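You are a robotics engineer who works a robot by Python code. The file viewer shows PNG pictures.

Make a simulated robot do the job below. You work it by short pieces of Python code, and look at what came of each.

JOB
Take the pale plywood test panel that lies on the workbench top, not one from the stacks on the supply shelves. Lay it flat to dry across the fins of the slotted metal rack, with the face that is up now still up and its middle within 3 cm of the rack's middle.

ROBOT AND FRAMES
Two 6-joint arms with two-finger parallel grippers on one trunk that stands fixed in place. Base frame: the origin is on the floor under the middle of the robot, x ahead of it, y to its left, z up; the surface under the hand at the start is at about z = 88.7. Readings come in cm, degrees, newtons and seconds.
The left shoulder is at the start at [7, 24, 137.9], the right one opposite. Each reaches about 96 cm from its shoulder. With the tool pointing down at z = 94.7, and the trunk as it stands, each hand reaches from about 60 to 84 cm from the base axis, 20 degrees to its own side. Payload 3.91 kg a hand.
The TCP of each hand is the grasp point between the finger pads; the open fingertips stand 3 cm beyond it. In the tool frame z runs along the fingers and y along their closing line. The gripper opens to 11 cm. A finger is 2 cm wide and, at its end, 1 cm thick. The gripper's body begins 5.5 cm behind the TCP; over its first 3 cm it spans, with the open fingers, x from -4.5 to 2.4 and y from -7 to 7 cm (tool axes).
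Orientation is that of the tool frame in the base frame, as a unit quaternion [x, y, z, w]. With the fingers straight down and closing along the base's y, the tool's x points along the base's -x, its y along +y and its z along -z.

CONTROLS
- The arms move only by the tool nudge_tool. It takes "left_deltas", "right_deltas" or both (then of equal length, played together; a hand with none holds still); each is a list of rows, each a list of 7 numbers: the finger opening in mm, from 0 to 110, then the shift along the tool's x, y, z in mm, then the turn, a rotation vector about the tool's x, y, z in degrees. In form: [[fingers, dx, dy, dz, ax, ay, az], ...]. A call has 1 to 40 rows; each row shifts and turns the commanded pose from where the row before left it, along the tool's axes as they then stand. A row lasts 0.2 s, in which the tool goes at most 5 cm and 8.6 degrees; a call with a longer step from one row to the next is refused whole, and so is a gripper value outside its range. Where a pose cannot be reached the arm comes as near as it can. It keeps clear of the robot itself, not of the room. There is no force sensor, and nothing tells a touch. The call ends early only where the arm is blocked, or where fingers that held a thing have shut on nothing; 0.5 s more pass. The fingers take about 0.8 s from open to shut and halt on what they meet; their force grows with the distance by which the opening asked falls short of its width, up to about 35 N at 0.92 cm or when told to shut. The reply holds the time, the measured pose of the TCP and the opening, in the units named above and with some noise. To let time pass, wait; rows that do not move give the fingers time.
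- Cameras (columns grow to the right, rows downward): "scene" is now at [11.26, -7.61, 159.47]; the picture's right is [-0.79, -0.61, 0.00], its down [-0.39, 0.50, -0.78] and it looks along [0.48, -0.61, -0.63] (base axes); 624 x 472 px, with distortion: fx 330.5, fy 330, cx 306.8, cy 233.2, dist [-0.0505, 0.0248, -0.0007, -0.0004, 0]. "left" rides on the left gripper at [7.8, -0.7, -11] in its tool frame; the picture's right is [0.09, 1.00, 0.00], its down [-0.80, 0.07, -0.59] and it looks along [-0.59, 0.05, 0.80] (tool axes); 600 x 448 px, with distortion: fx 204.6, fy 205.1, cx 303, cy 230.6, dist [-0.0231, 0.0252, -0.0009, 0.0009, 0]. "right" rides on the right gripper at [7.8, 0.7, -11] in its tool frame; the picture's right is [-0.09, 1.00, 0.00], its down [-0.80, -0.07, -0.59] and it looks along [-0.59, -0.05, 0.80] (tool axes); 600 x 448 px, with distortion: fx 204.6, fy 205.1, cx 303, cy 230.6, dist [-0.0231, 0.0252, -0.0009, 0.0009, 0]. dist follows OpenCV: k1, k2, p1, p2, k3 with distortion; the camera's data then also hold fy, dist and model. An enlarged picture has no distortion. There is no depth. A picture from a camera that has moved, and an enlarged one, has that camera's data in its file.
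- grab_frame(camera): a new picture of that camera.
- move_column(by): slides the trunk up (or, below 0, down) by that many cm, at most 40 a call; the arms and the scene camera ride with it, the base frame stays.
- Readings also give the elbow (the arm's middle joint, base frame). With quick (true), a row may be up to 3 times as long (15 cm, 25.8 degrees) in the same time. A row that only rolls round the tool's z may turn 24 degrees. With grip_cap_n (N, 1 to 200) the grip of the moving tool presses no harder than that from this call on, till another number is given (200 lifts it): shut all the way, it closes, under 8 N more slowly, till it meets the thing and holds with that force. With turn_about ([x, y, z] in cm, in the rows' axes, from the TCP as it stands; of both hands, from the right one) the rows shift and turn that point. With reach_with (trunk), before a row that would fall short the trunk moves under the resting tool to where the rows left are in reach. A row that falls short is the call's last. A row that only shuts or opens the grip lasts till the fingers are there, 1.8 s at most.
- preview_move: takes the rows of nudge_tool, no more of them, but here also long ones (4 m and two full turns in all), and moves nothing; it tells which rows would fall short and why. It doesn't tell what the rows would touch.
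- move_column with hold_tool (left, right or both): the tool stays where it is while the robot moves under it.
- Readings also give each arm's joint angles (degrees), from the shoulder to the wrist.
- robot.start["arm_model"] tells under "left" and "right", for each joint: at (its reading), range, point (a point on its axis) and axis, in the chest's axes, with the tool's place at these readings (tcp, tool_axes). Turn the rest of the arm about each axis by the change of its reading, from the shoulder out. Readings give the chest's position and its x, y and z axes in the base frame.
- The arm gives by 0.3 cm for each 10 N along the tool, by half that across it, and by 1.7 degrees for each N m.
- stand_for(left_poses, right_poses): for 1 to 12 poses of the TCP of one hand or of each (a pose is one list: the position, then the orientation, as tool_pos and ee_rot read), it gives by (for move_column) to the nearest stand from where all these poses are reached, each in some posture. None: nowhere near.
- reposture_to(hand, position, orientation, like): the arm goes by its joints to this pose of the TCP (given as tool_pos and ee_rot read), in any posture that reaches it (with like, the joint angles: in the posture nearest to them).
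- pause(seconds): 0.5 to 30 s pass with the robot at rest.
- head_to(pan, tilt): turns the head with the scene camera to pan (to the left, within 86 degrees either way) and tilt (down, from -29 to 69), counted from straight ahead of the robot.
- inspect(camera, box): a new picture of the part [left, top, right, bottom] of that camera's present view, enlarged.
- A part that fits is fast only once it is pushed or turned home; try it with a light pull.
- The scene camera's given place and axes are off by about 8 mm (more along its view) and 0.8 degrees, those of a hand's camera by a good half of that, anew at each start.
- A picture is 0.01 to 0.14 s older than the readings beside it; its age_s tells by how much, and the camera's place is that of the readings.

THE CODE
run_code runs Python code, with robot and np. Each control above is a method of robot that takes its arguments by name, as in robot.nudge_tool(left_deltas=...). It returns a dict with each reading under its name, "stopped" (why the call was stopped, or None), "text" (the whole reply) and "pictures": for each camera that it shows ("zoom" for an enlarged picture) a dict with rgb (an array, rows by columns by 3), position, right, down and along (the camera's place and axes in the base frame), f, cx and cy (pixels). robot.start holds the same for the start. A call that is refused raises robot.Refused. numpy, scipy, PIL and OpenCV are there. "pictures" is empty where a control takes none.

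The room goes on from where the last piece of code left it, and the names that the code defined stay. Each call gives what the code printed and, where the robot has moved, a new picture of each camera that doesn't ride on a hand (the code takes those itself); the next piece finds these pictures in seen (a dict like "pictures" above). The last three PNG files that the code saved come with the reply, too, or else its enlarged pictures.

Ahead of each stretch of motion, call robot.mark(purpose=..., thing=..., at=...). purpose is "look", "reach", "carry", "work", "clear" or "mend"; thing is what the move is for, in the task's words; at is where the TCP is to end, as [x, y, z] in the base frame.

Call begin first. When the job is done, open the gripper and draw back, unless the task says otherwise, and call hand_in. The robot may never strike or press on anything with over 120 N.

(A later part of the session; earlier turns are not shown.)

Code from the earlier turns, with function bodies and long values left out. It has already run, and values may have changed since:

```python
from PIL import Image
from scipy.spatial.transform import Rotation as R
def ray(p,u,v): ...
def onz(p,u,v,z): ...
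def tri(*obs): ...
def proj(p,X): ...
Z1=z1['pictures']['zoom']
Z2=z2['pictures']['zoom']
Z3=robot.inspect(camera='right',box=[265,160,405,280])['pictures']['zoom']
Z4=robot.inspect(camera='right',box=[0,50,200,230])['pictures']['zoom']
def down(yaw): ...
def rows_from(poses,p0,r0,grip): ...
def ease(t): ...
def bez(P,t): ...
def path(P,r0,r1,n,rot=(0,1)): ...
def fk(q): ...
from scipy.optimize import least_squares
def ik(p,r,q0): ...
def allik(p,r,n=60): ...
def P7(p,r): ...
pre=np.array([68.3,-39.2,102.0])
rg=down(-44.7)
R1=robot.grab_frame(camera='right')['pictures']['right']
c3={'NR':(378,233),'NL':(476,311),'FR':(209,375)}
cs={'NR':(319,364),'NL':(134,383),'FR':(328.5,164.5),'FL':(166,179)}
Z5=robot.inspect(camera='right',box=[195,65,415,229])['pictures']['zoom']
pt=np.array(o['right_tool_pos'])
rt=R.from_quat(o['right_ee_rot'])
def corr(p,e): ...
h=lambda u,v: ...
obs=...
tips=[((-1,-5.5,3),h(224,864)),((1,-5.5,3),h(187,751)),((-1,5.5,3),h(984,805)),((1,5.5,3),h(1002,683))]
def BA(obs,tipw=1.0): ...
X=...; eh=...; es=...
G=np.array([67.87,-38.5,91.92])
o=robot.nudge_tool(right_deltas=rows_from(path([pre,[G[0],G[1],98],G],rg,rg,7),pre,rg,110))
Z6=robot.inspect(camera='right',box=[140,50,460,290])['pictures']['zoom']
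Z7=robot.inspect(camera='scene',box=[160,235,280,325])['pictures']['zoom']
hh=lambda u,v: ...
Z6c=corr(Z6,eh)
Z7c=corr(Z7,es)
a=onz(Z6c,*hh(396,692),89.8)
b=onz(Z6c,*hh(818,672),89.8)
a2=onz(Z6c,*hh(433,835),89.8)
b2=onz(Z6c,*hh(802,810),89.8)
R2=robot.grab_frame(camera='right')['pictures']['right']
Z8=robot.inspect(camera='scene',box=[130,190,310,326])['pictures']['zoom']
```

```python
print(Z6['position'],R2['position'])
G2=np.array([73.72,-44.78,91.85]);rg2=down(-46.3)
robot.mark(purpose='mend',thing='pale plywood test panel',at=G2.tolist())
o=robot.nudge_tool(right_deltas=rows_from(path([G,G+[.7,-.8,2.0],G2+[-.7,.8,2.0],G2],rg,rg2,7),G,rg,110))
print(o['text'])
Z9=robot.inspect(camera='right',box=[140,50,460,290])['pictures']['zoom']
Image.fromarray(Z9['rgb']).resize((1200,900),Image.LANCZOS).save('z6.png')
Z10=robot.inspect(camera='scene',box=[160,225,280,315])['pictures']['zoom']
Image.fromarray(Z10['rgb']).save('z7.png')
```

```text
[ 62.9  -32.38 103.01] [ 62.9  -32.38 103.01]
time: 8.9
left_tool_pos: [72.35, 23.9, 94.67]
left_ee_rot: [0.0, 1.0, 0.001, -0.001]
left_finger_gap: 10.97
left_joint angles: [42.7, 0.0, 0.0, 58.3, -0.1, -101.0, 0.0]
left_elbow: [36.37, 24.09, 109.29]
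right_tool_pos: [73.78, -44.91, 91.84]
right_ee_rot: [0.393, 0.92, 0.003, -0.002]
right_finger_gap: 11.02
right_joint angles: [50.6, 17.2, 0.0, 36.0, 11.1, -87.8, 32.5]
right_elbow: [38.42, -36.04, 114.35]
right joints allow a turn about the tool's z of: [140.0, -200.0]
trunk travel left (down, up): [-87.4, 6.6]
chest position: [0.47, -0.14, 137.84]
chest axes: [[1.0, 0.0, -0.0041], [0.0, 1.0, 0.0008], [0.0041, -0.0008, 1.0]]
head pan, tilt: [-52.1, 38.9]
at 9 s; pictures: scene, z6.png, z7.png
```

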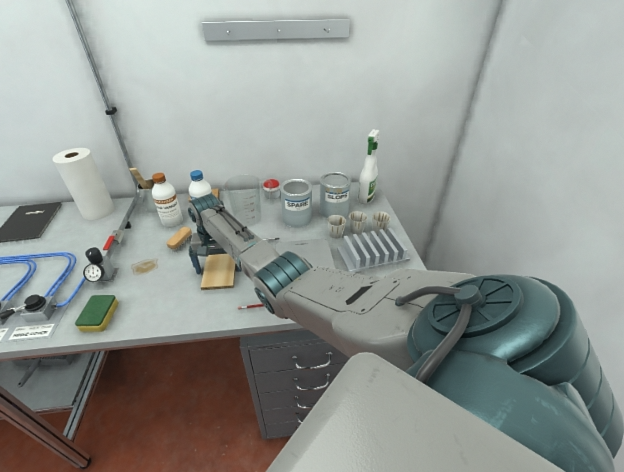

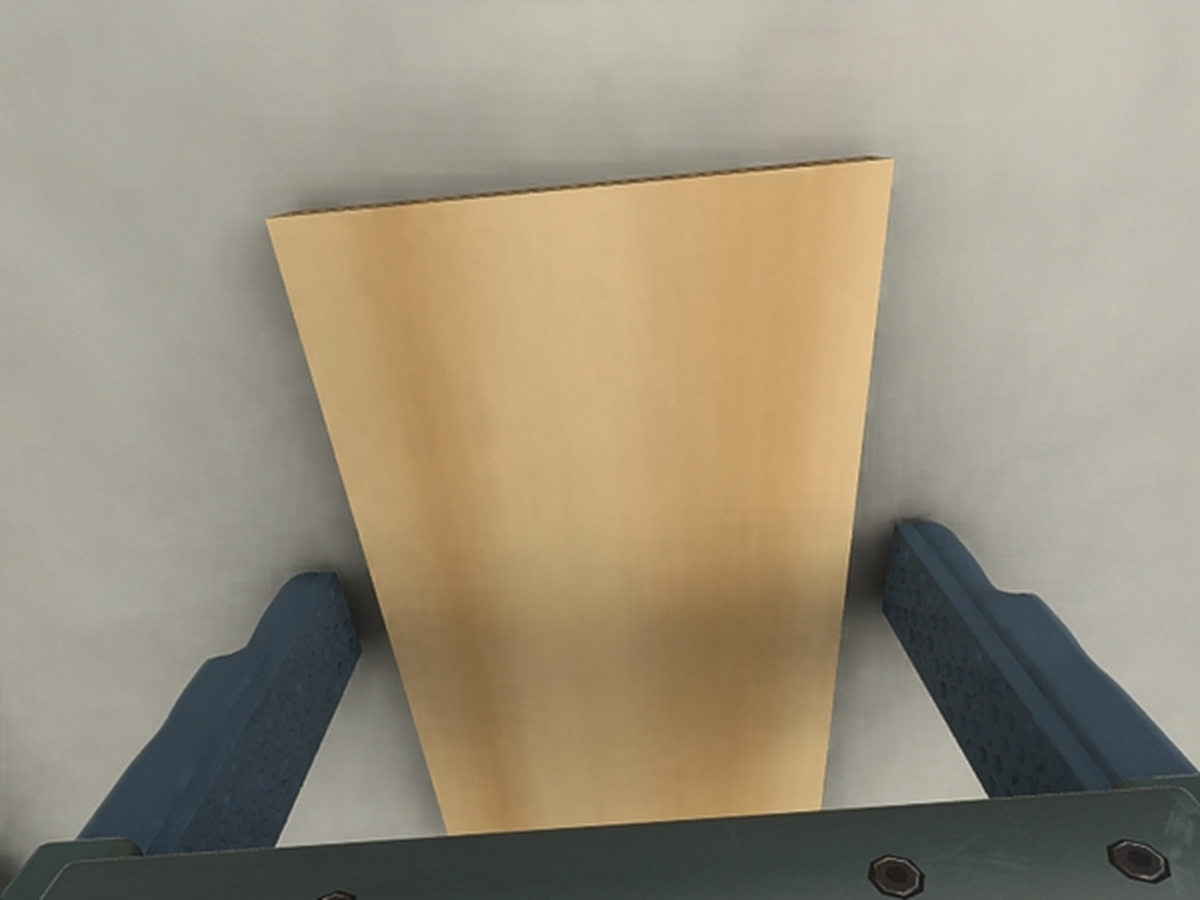

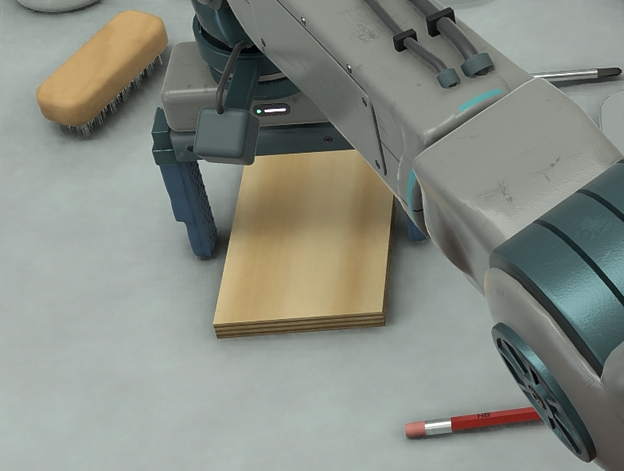

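```python
Z9c=corr(Z9,eh)
a=onz(Z9c,*hh(266,219),89.8);b=onz(Z9c,*hh(893,158),89.8);print(a,b,np.linalg.norm(a-b))
robot.mark(purpose='reach',thing='pale plywood test panel',at=G2.tolist())
o=robot.nudge_tool(right_deltas=[[0,0,0,0,0,0,0]],grip_cap_n=25)
print(o['text']);og=o
Z11=robot.inspect(camera='right',box=[140,50,460,290])['pictures']['zoom']
Image.fromarray(Z11['rgb']).resize((1200,900),Image.LANCZOS).save('z6.png')
Z12=robot.inspect(camera='scene',box=[315,200,435,290])['pictures']['zoom']
Image.fromarray(Z12['rgb']).save('z7.png')
RC=(X['1NL']+X['1FL']+X['6NR']+X['6FR'])/4
d=X['1NL']+X['1FL']-X['6NR']-X['6FR'];ry=np.degrees(np.arctan2(d[1],d[0]))-180
print(RC,ry)
rr_=down(ry);over=np.array([RC[0],RC[1],101.0])
cp=path([G2,G2+[0,0,12],G2+[-3,-3,13],[54,-68,103],[RC[0]+1,RC[1]+1.5,106.5],over],rg2,rr_,20,(0.15,0.95))
rows=rows_from(cp,G2,rg2,0)
print(np.abs(np.array(rows)).max(0),max(np.linalg.norm(r_[1:4]) for r_ in rows))
for p,_ in cp: print(p)
print(robot.preview_move(right_deltas=rows)['text'])
```

```text
[ 65.64 -42.87  89.8 ] [ 72.06 -36.74  89.8 ] 8.874853644030521
time: 10.3
left_tool_pos: [72.36, 23.91, 94.66]
left_ee_rot: [0.0, 1.0, 0.001, -0.001]
left_finger_gap: 10.97
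left_joint angles: [42.8, 0.0, 0.0, 58.3, -0.1, -100.9, 0.0]
left_elbow: [36.37, 24.09, 109.29]
right_tool_pos: [73.81, -44.86, 91.84]
right_ee_rot: [0.393, 0.92, 0.002, 0.0]
right_finger_gap: 8.95
right_joint angles: [50.6, 17.1, 0.0, 36.1, 10.9, -87.7, 32.5]
right_elbow: [38.81, -35.73, 114.63]
right joints allow a turn about the tool's z of: [140.0, -200.0]
trunk travel left (down, up): [-87.4, 6.6]
chest position: [0.47, -0.12, 137.84]
chest axes: [[1.0, 0.0, -0.0041], [0.0, 1.0, 0.0007], [0.0041, -0.0007, 1.0]]
head pan, tilt: [-52.1, 38.9]
[ 41.5  -78.8   93.88] -126.97314744880933
[ 0.   30.86 38.57 24.    0.    0.    7.87] 42.853067486351236
[ 73.72 -44.78  92.19]
[ 73.7  -44.8   93.19]
[ 73.61 -44.89  94.83]
[ 73.29 -45.25  97.02]
[ 72.36 -46.28  99.42]
[ 70.6  -48.25 101.31]
[ 68.28 -50.83 102.48]
[ 65.67 -53.73 103.19]
[ 62.87 -56.8  103.63]
[ 59.97 -59.94 103.91]
[ 57.04 -63.07 104.08]
[ 54.16 -66.09 104.16]
[ 51.39 -68.94 104.18]
[ 48.81 -71.55 104.11]
[ 46.5  -73.85 103.92]
[ 44.51 -75.78 103.56]
[ 42.96 -77.28 102.97]
[ 41.97 -78.26 102.12]
[ 41.57 -78.7  101.31]
[ 41.5 -78.8 101. ]
every row is in reach
at 10 s; pictures: scene, z6.png, z7.png
```

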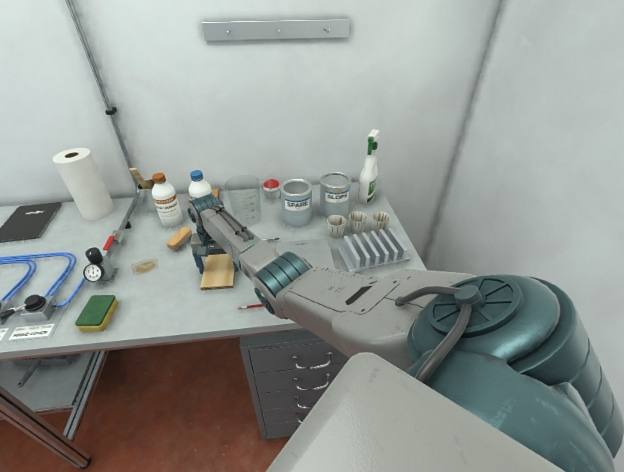

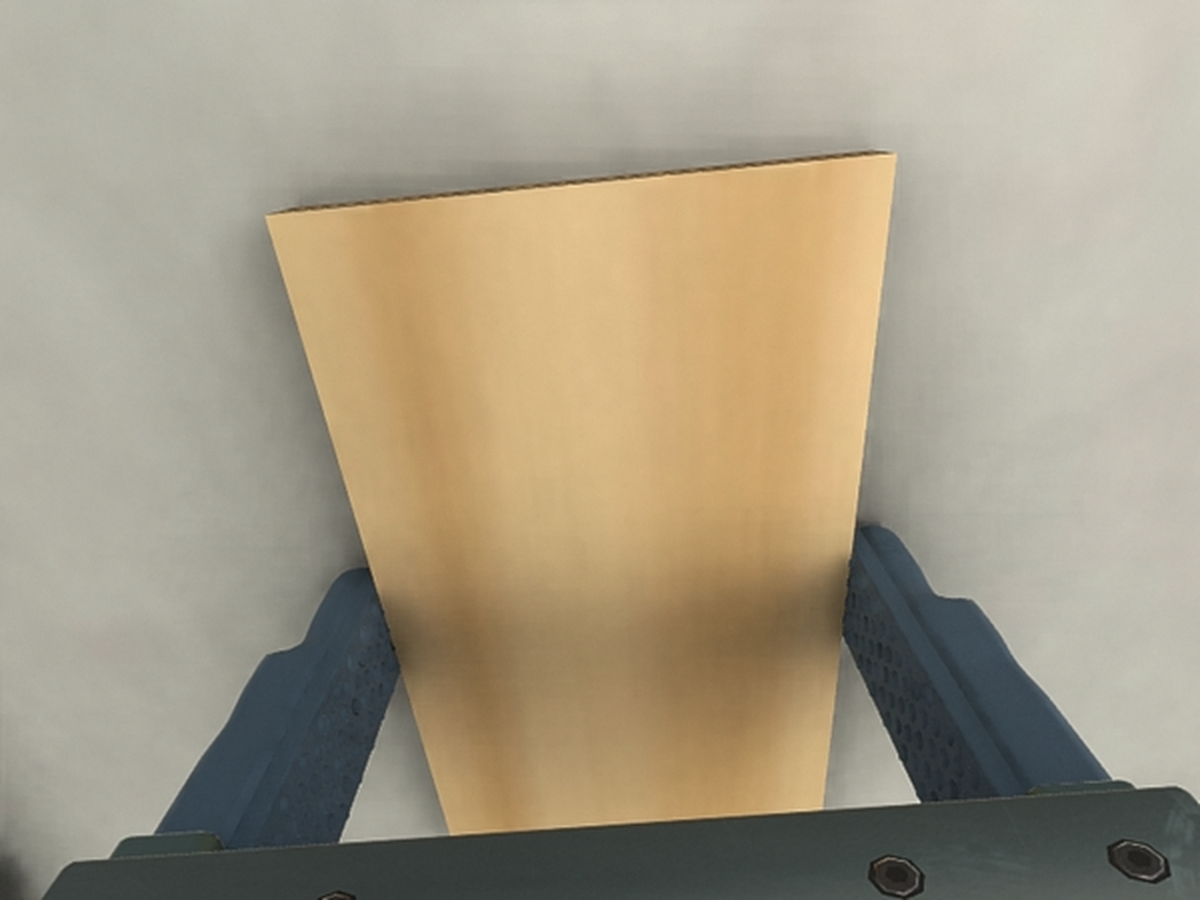

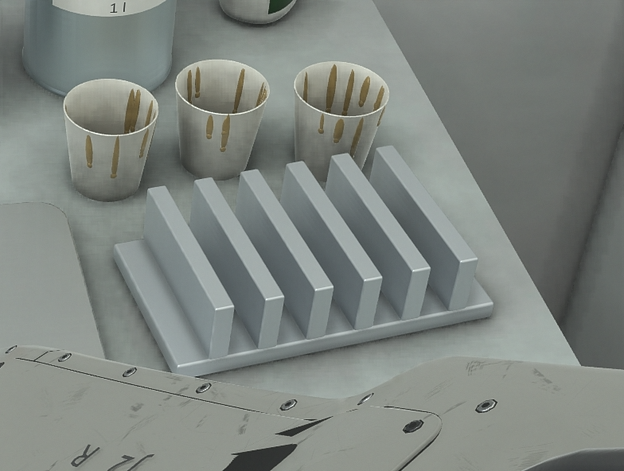

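```python
robot.mark(purpose='carry',thing='pale plywood test panel',at=[float(RC[0]),float(RC[1]),97.0])
o=robot.nudge_tool(right_deltas=rows)
print(o['text'])
R3=robot.grab_frame(camera='right')['pictures']['right']
Image.fromarray(R3['rgb']).resize((1200,896),Image.LANCZOS).save('r.png')
Z13=robot.inspect(camera='right',box=[140,50,460,290])['pictures']['zoom']
Image.fromarray(Z13['rgb']).resize((1200,900),Image.LANCZOS).save('z6.png')
Z14=robot.inspect(camera='scene',box=[315,200,435,290])['pictures']['zoom']
Image.fromarray(Z14['rgb']).save('z7.png')
```

```text
time: 15.3
left_tool_pos: [72.35, 23.86, 94.68]
left_ee_rot: [0.0, 1.0, 0.001, -0.001]
left_finger_gap: 10.97
left_joint angles: [42.9, 0.1, 0.0, 57.8, 0.1, -100.7, 0.0]
left_elbow: [36.38, 24.06, 109.18]
right_tool_pos: [41.4, -78.76, 100.93]
right_ee_rot: [0.895, 0.446, -0.002, 0.0]
right_finger_gap: 8.95
right_joint angles: [-0.4, 72.4, 0.0, 66.5, 73.7, -82.5, 104.5]
right_elbow: [8.98, -63.07, 125.52]
right joints allow a turn about the tool's z of: [60.0, -270.0]
trunk travel left (down, up): [-87.4, 6.6]
chest position: [0.42, -0.3, 137.91]
chest axes: [[1.0, 0.0, -0.003], [0.0, 1.0, 0.0021], [0.003, -0.0021, 1.0]]
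head pan, tilt: [-52.1, 38.9]
at 15 s; pictures: scene, r.png, z6.png, z7.png
```

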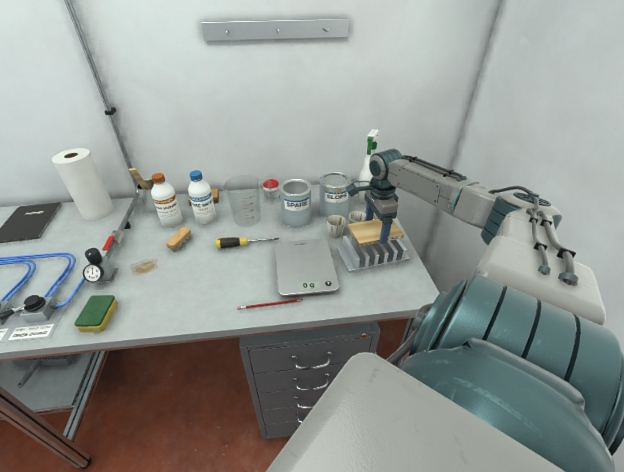

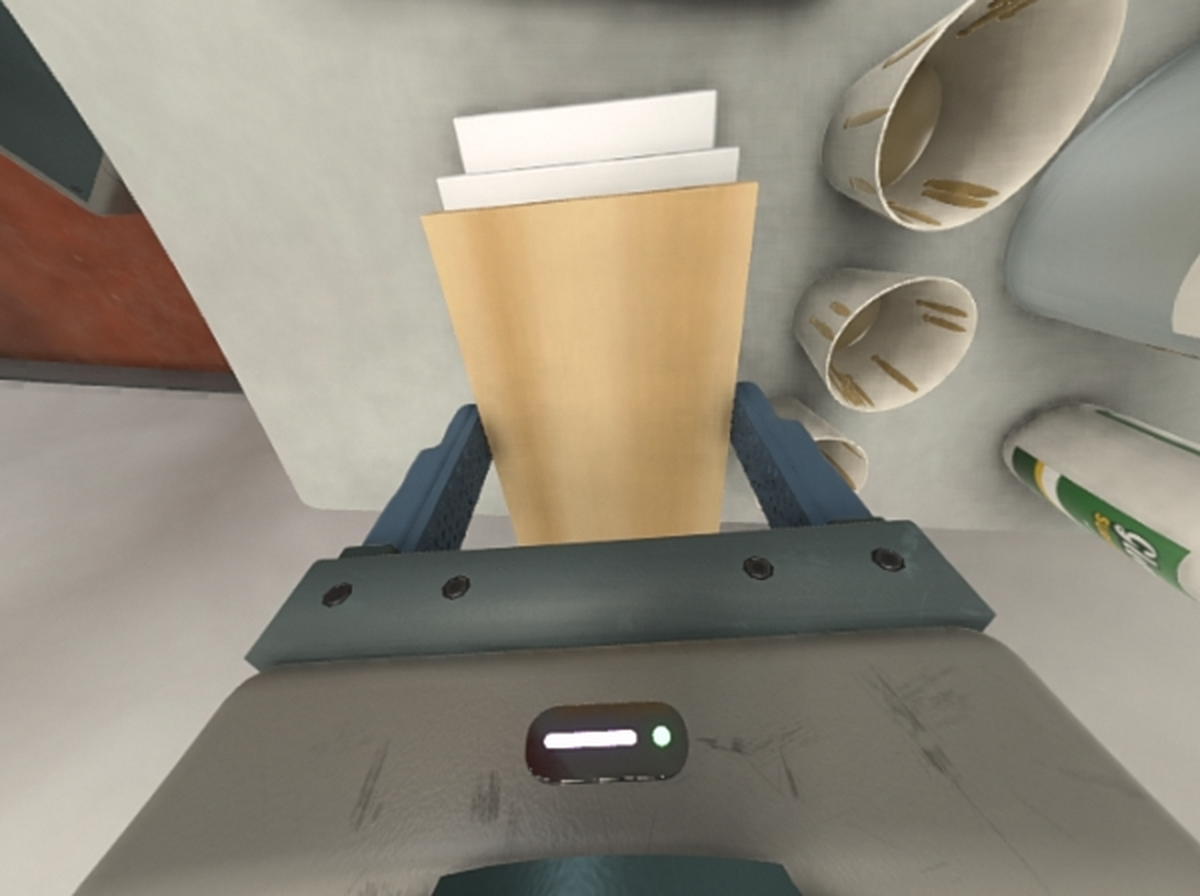

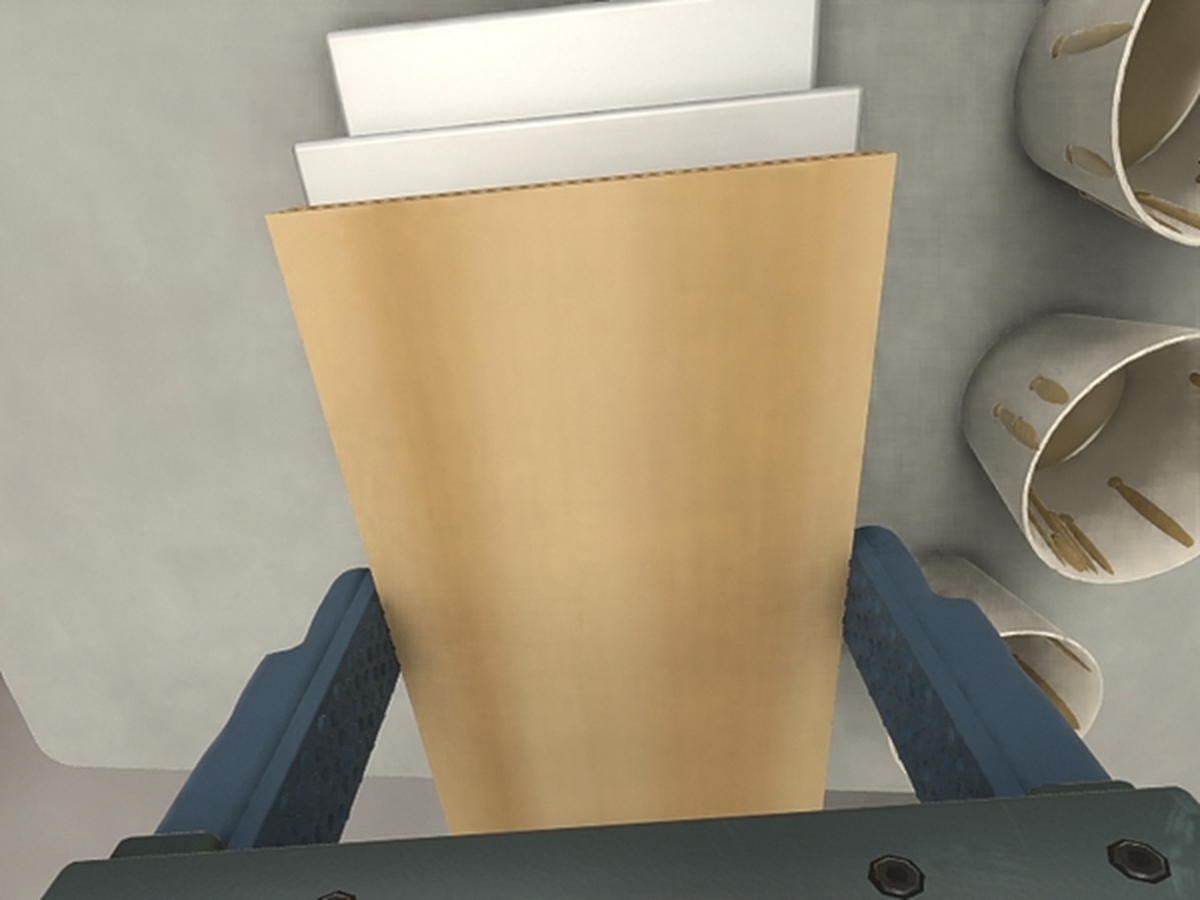

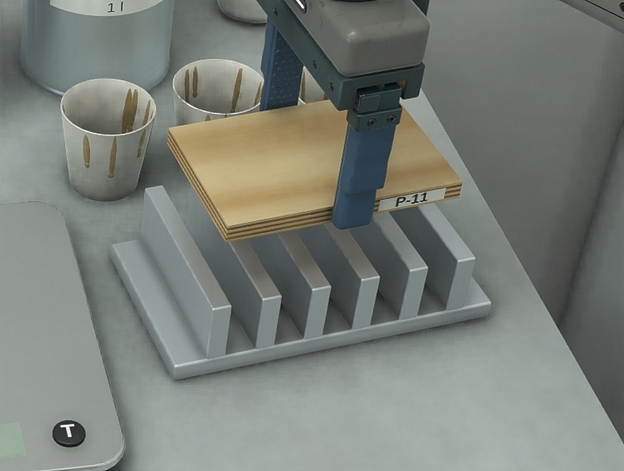

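```python
obs2={k:list(v) for k,v in obs.items()}
obs2['1NL']+=[('h',Z13,hh(294,146),1.2),('s',Z14,(212,310),2)]
obs2['1FL']+=[('h',Z13,hh(861,89),1.2),('s',Z14,(145,189),2)]
obs2['pA']=[('h',Z13,hh(265,215),1),('s',Z14,(225,226),1.5)]
obs2['pB']=[('h',Z13,hh(896,154),1),('s',Z14,(167,128),1.5)]
obs2['qA']=[('h',Z6,hh(396,692),1),('h',Z9,hh(266,219),1),('s',Z10,(384,312),1.5)]
obs2['qB']=[('h',Z6,hh(818,672),1),('h',Z9,hh(893,158),1),('s',Z10,(214,324),1.5)]
obs2['bNL']=[('h',Z13,hh(328,36),1.2),('s',Z14,(174,369),2),('h',Z4,(460,250),3)]
es2,eh2,X2=BA(obs2,1)
for n in X2: print(n,X2[n])
RC2=(X2['1NL']+X2['1FL']+X2['6NR']+X2['6FR'])/4;print(RC2)
print(np.linalg.norm(X2['1NL']-X2['1FL']),np.linalg.norm(X2['pA']-X2['pB']))
Zc=corr(Z14,es2)
for z in (97.5,97.7,97.9): print(onz(Zc,226,241,z))
```

```text
cost 19.057580844715922 scene [-0.46  0.25 -0.81 -0.51 -0.04  0.27] hand [-0.14 -0.27  0.32  0.6   0.58  0.28]
NR [ 59.73 -36.65  89.64]
NL [ 66.1  -30.27  89.63]
FR [ 69.65 -46.52  89.64]
FL [ 76.02 -40.14  89.64]
NRb [ 59.74 -36.65  88.57]
ptip [ 47.33 -51.22  89.05]
1NL [ 41.83 -69.18  93.58]
1NR [ 41.2  -70.12  93.57]
1FL [ 50.48 -75.76  93.56]
6NL [ 32.83 -81.22  93.57]
6NR [ 32.11 -82.09  93.57]
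6FL [ 41.41 -87.75  93.57]
6FR [ 40.69 -88.55  93.57]
pA [ 42.19 -70.41  98.74]
pB [ 49.37 -75.9   98.62]
qA [ 65.6  -42.85  89.61]
qB [ 72.15 -36.66  89.65]
bNL [ 42.99 -67.66  89.38]
[ 41.28 -78.9   93.57]
10.870243108955343 9.035766556362793
[ 42.19 -70.62  97.5 ]
[ 42.09 -70.42  97.7 ]
[ 41.99 -70.21  97.9 ]
at 15 s; pictures: none, as the robot has not moved
```

```python
PL=np.array([41.38,-78.88,96.85])
robot.mark(purpose='carry',thing='pale plywood test panel',at=PL.tolist())
o=robot.nudge_tool(right_deltas=rows_from(path([over,PL],rr_,rr_,5),over,rr_,0))
print(o['text'])
Z15=robot.inspect(camera='right',box=[110,20,490,304])['pictures']['zoom']
Image.fromarray(Z15['rgb']).save('z6.png')
Z16=robot.inspect(camera='scene',box=[325,205,425,280])['pictures']['zoom']
Image.fromarray(Z16['rgb']).resize((1248,944),Image.LANCZOS).save('z7.png')
```

```text
time: 16.7
left_tool_pos: [72.3, 23.94, 94.69]
left_ee_rot: [0.0, 1.0, 0.001, -0.001]
left_finger_gap: 10.97
left_joint angles: [42.9, 0.1, 0.0, 57.8, 0.0, -100.7, 0.0]
left_elbow: [36.38, 24.06, 109.18]
right_tool_pos: [41.32, -78.79, 97.1]
right_ee_rot: [0.894, 0.447, -0.001, 0.0]
right_finger_gap: 8.95
right_joint angles: [2.6, 67.2, 0.0, 62.7, 68.2, -81.9, 101.6]
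right_elbow: [9.59, -61.64, 122.25]
right joints allow a turn about the tool's z of: [70.0, -270.0]
trunk travel left (down, up): [-87.4, 6.6]
chest position: [0.3, -0.13, 137.92]
chest axes: [[1.0, 0.0, -0.0024], [0.0001, 1.0, 0.0013], [0.0024, -0.0013, 1.0]]
head pan, tilt: [-52.1, 38.9]
at 17 s; pictures: scene, z6.png, z7.png
```

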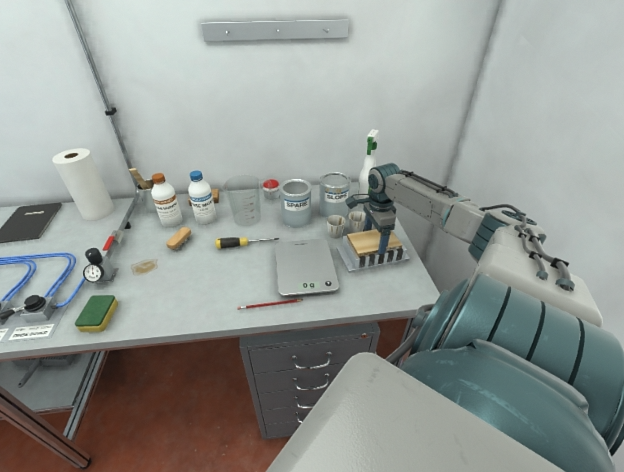

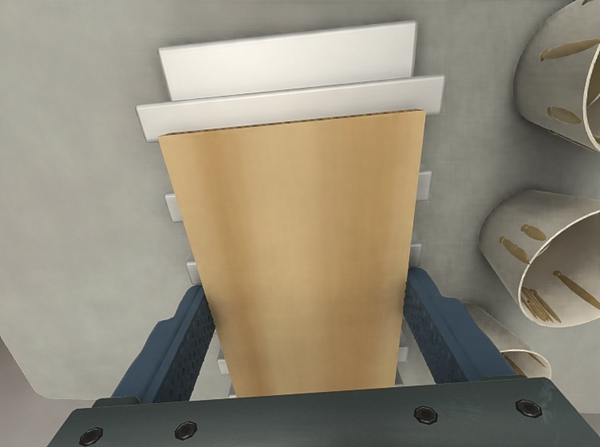

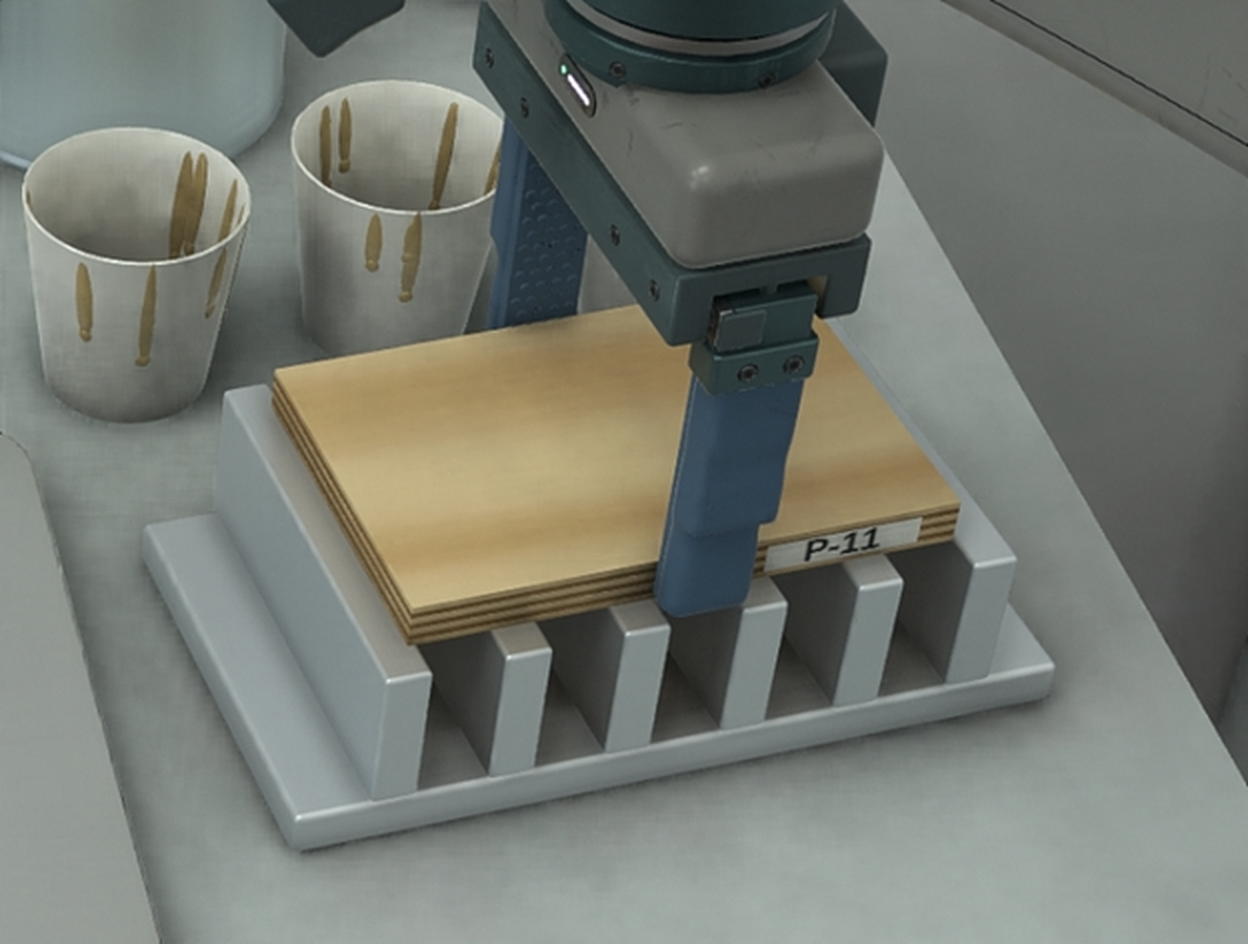

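```python
UP=PL+np.array([-1.5,3.0,11.0])
robot.mark(purpose='clear',thing='pale plywood test panel',at=UP.tolist())
rows=[[110,0,0,0,0,0,0]]+rows_from(path([PL,PL+[0,0,6],PL+[0,0,8],UP],rr_,rr_,6),PL,rr_,110)
pv=robot.preview_move(right_deltas=rows)['text'];print(pv)
if 'every row' in pv:
    o=robot.nudge_tool(right_deltas=rows);print(o['text'])
    Z17=robot.inspect(camera='right',box=[160,50,440,260])['pictures']['zoom']
    Image.fromarray(Z17['rgb']).save('z6.png')
    Z18=robot.inspect(camera='scene',box=[325,205,425,280])['pictures']['zoom']
    Image.fromarray(Z18['rgb']).save('z7.png')
```

```text
right hand would fall short: row 6, 7 (row 6: the arm can't take that pose from this posture; short by 1.7 cm and 0.0 degrees; the last pose is in reach with the trunk moved by 5.0 cm; with reach_with the robot looks for a place from which the rows are in reach)
at 17 s; pictures: scene
```

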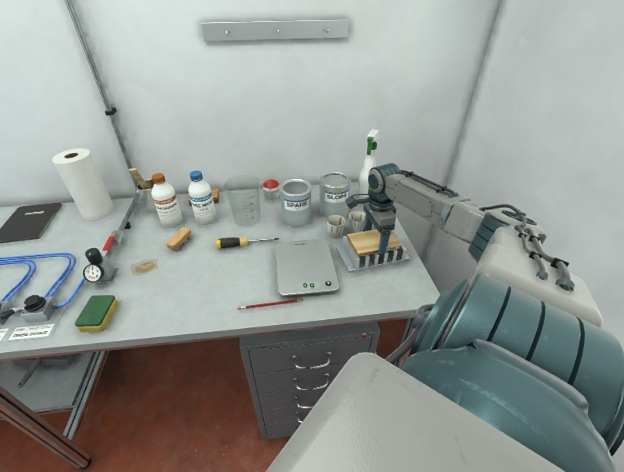

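```python
for off in ([4,5.3,11.0],[5,6.6,10.0],[4,5.3,9.0]):
    UP=PL+np.array(off)
    rows=[[110,0,0,0,0,0,0]]+rows_from(path([PL,PL+[0,0,6],PL+[0,0,8],UP],rr_,rr_,7),PL,rr_,110)
    pv=robot.preview_move(right_deltas=rows)['text'];print(off,pv,ik(UP,rr_,[10,65,0,65,65,-90,100]))
    if 'every row' in pv: break
if 'every row' in pv:
    robot.mark(purpose='clear',thing='pale plywood test panel',at=UP.tolist())
    o=robot.nudge_tool(right_deltas=rows);print(o['text'])
    Z17=robot.inspect(camera='right',box=[160,70,440,280])['pictures']['zoom']
    Image.fromarray(Z17['rgb']).save('z6.png')
    Z18=robot.inspect(camera='scene',box=[325,205,425,280])['pictures']['zoom']
    Image.fromarray(Z18['rgb']).save('z7.png')
```

```text
[4, 5.3, 11.0] every row is in reach [  8.82  71.14   0.    74.79  69.56 -93.69 112.57]
time: 19.2
left_tool_pos: [72.34, 23.87, 94.68]
left_ee_rot: [0.0, 1.0, 0.001, -0.001]
left_finger_gap: 10.97
left_joint angles: [42.9, 0.1, 0.0, 57.8, 0.0, -100.7, 0.0]
left_elbow: [36.27, 24.14, 109.19]
right_tool_pos: [45.49, -73.58, 107.87]
right_ee_rot: [0.894, 0.447, -0.001, 0.0]
right_finger_gap: 10.98
right_joint angles: [7.5, 72.5, 0.0, 76.0, 71.1, -92.9, 113.5]
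right_elbow: [10.79, -63.32, 125.87]
right joints allow a turn about the tool's z of: [60.0, -280.0]
trunk travel left (down, up): [-87.4, 6.6]
chest position: [0.41, -0.27, 137.77]
chest axes: [[1.0, -0.0001, -0.0031], [0.0001, 1.0, 0.0018], [0.0031, -0.0018, 1.0]]
head pan, tilt: [-52.1, 38.9]
at 19 s; pictures: scene, z6.png, z7.png
```

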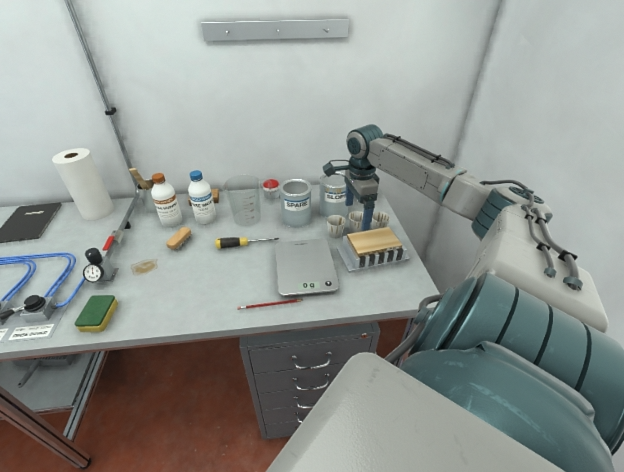

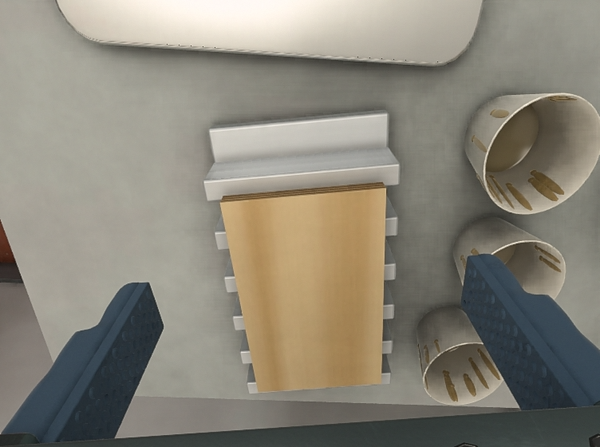

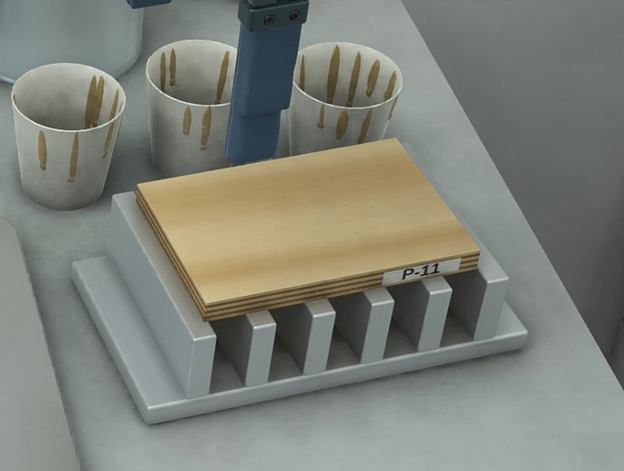

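```python
a=np.mean([onz(corr(Z17,eh2),*uv,94.7) for uv in [(220,202),(386,188),(381,384),(257,393)]],axis=0)
b=np.mean([onz(corr(Z18,es2),*uv,94.7) for uv in [(137,184),(396,138),(480,251),(205,305)]],axis=0)
print(a,b,RC2,np.linalg.norm((a-RC2)[:2]),np.linalg.norm((b-RC2)[:2]))
print('rack base middle',np.mean([onz(corr(Z18,es2),*uv,89.4) for uv in [(72,263),(528,331)]],axis=0))
```

```text
[ 41.37 -78.85  94.7 ] [ 41.47 -78.91  94.7 ] [ 41.28 -78.9   93.57] 0.10041135674639565 0.1899959139486251
rack base middle [ 41.33 -79.06  89.4 ]
at 19 s; pictures: none, as the robot has not moved
```

Request:
hand_in()

```text
Handed in.
```

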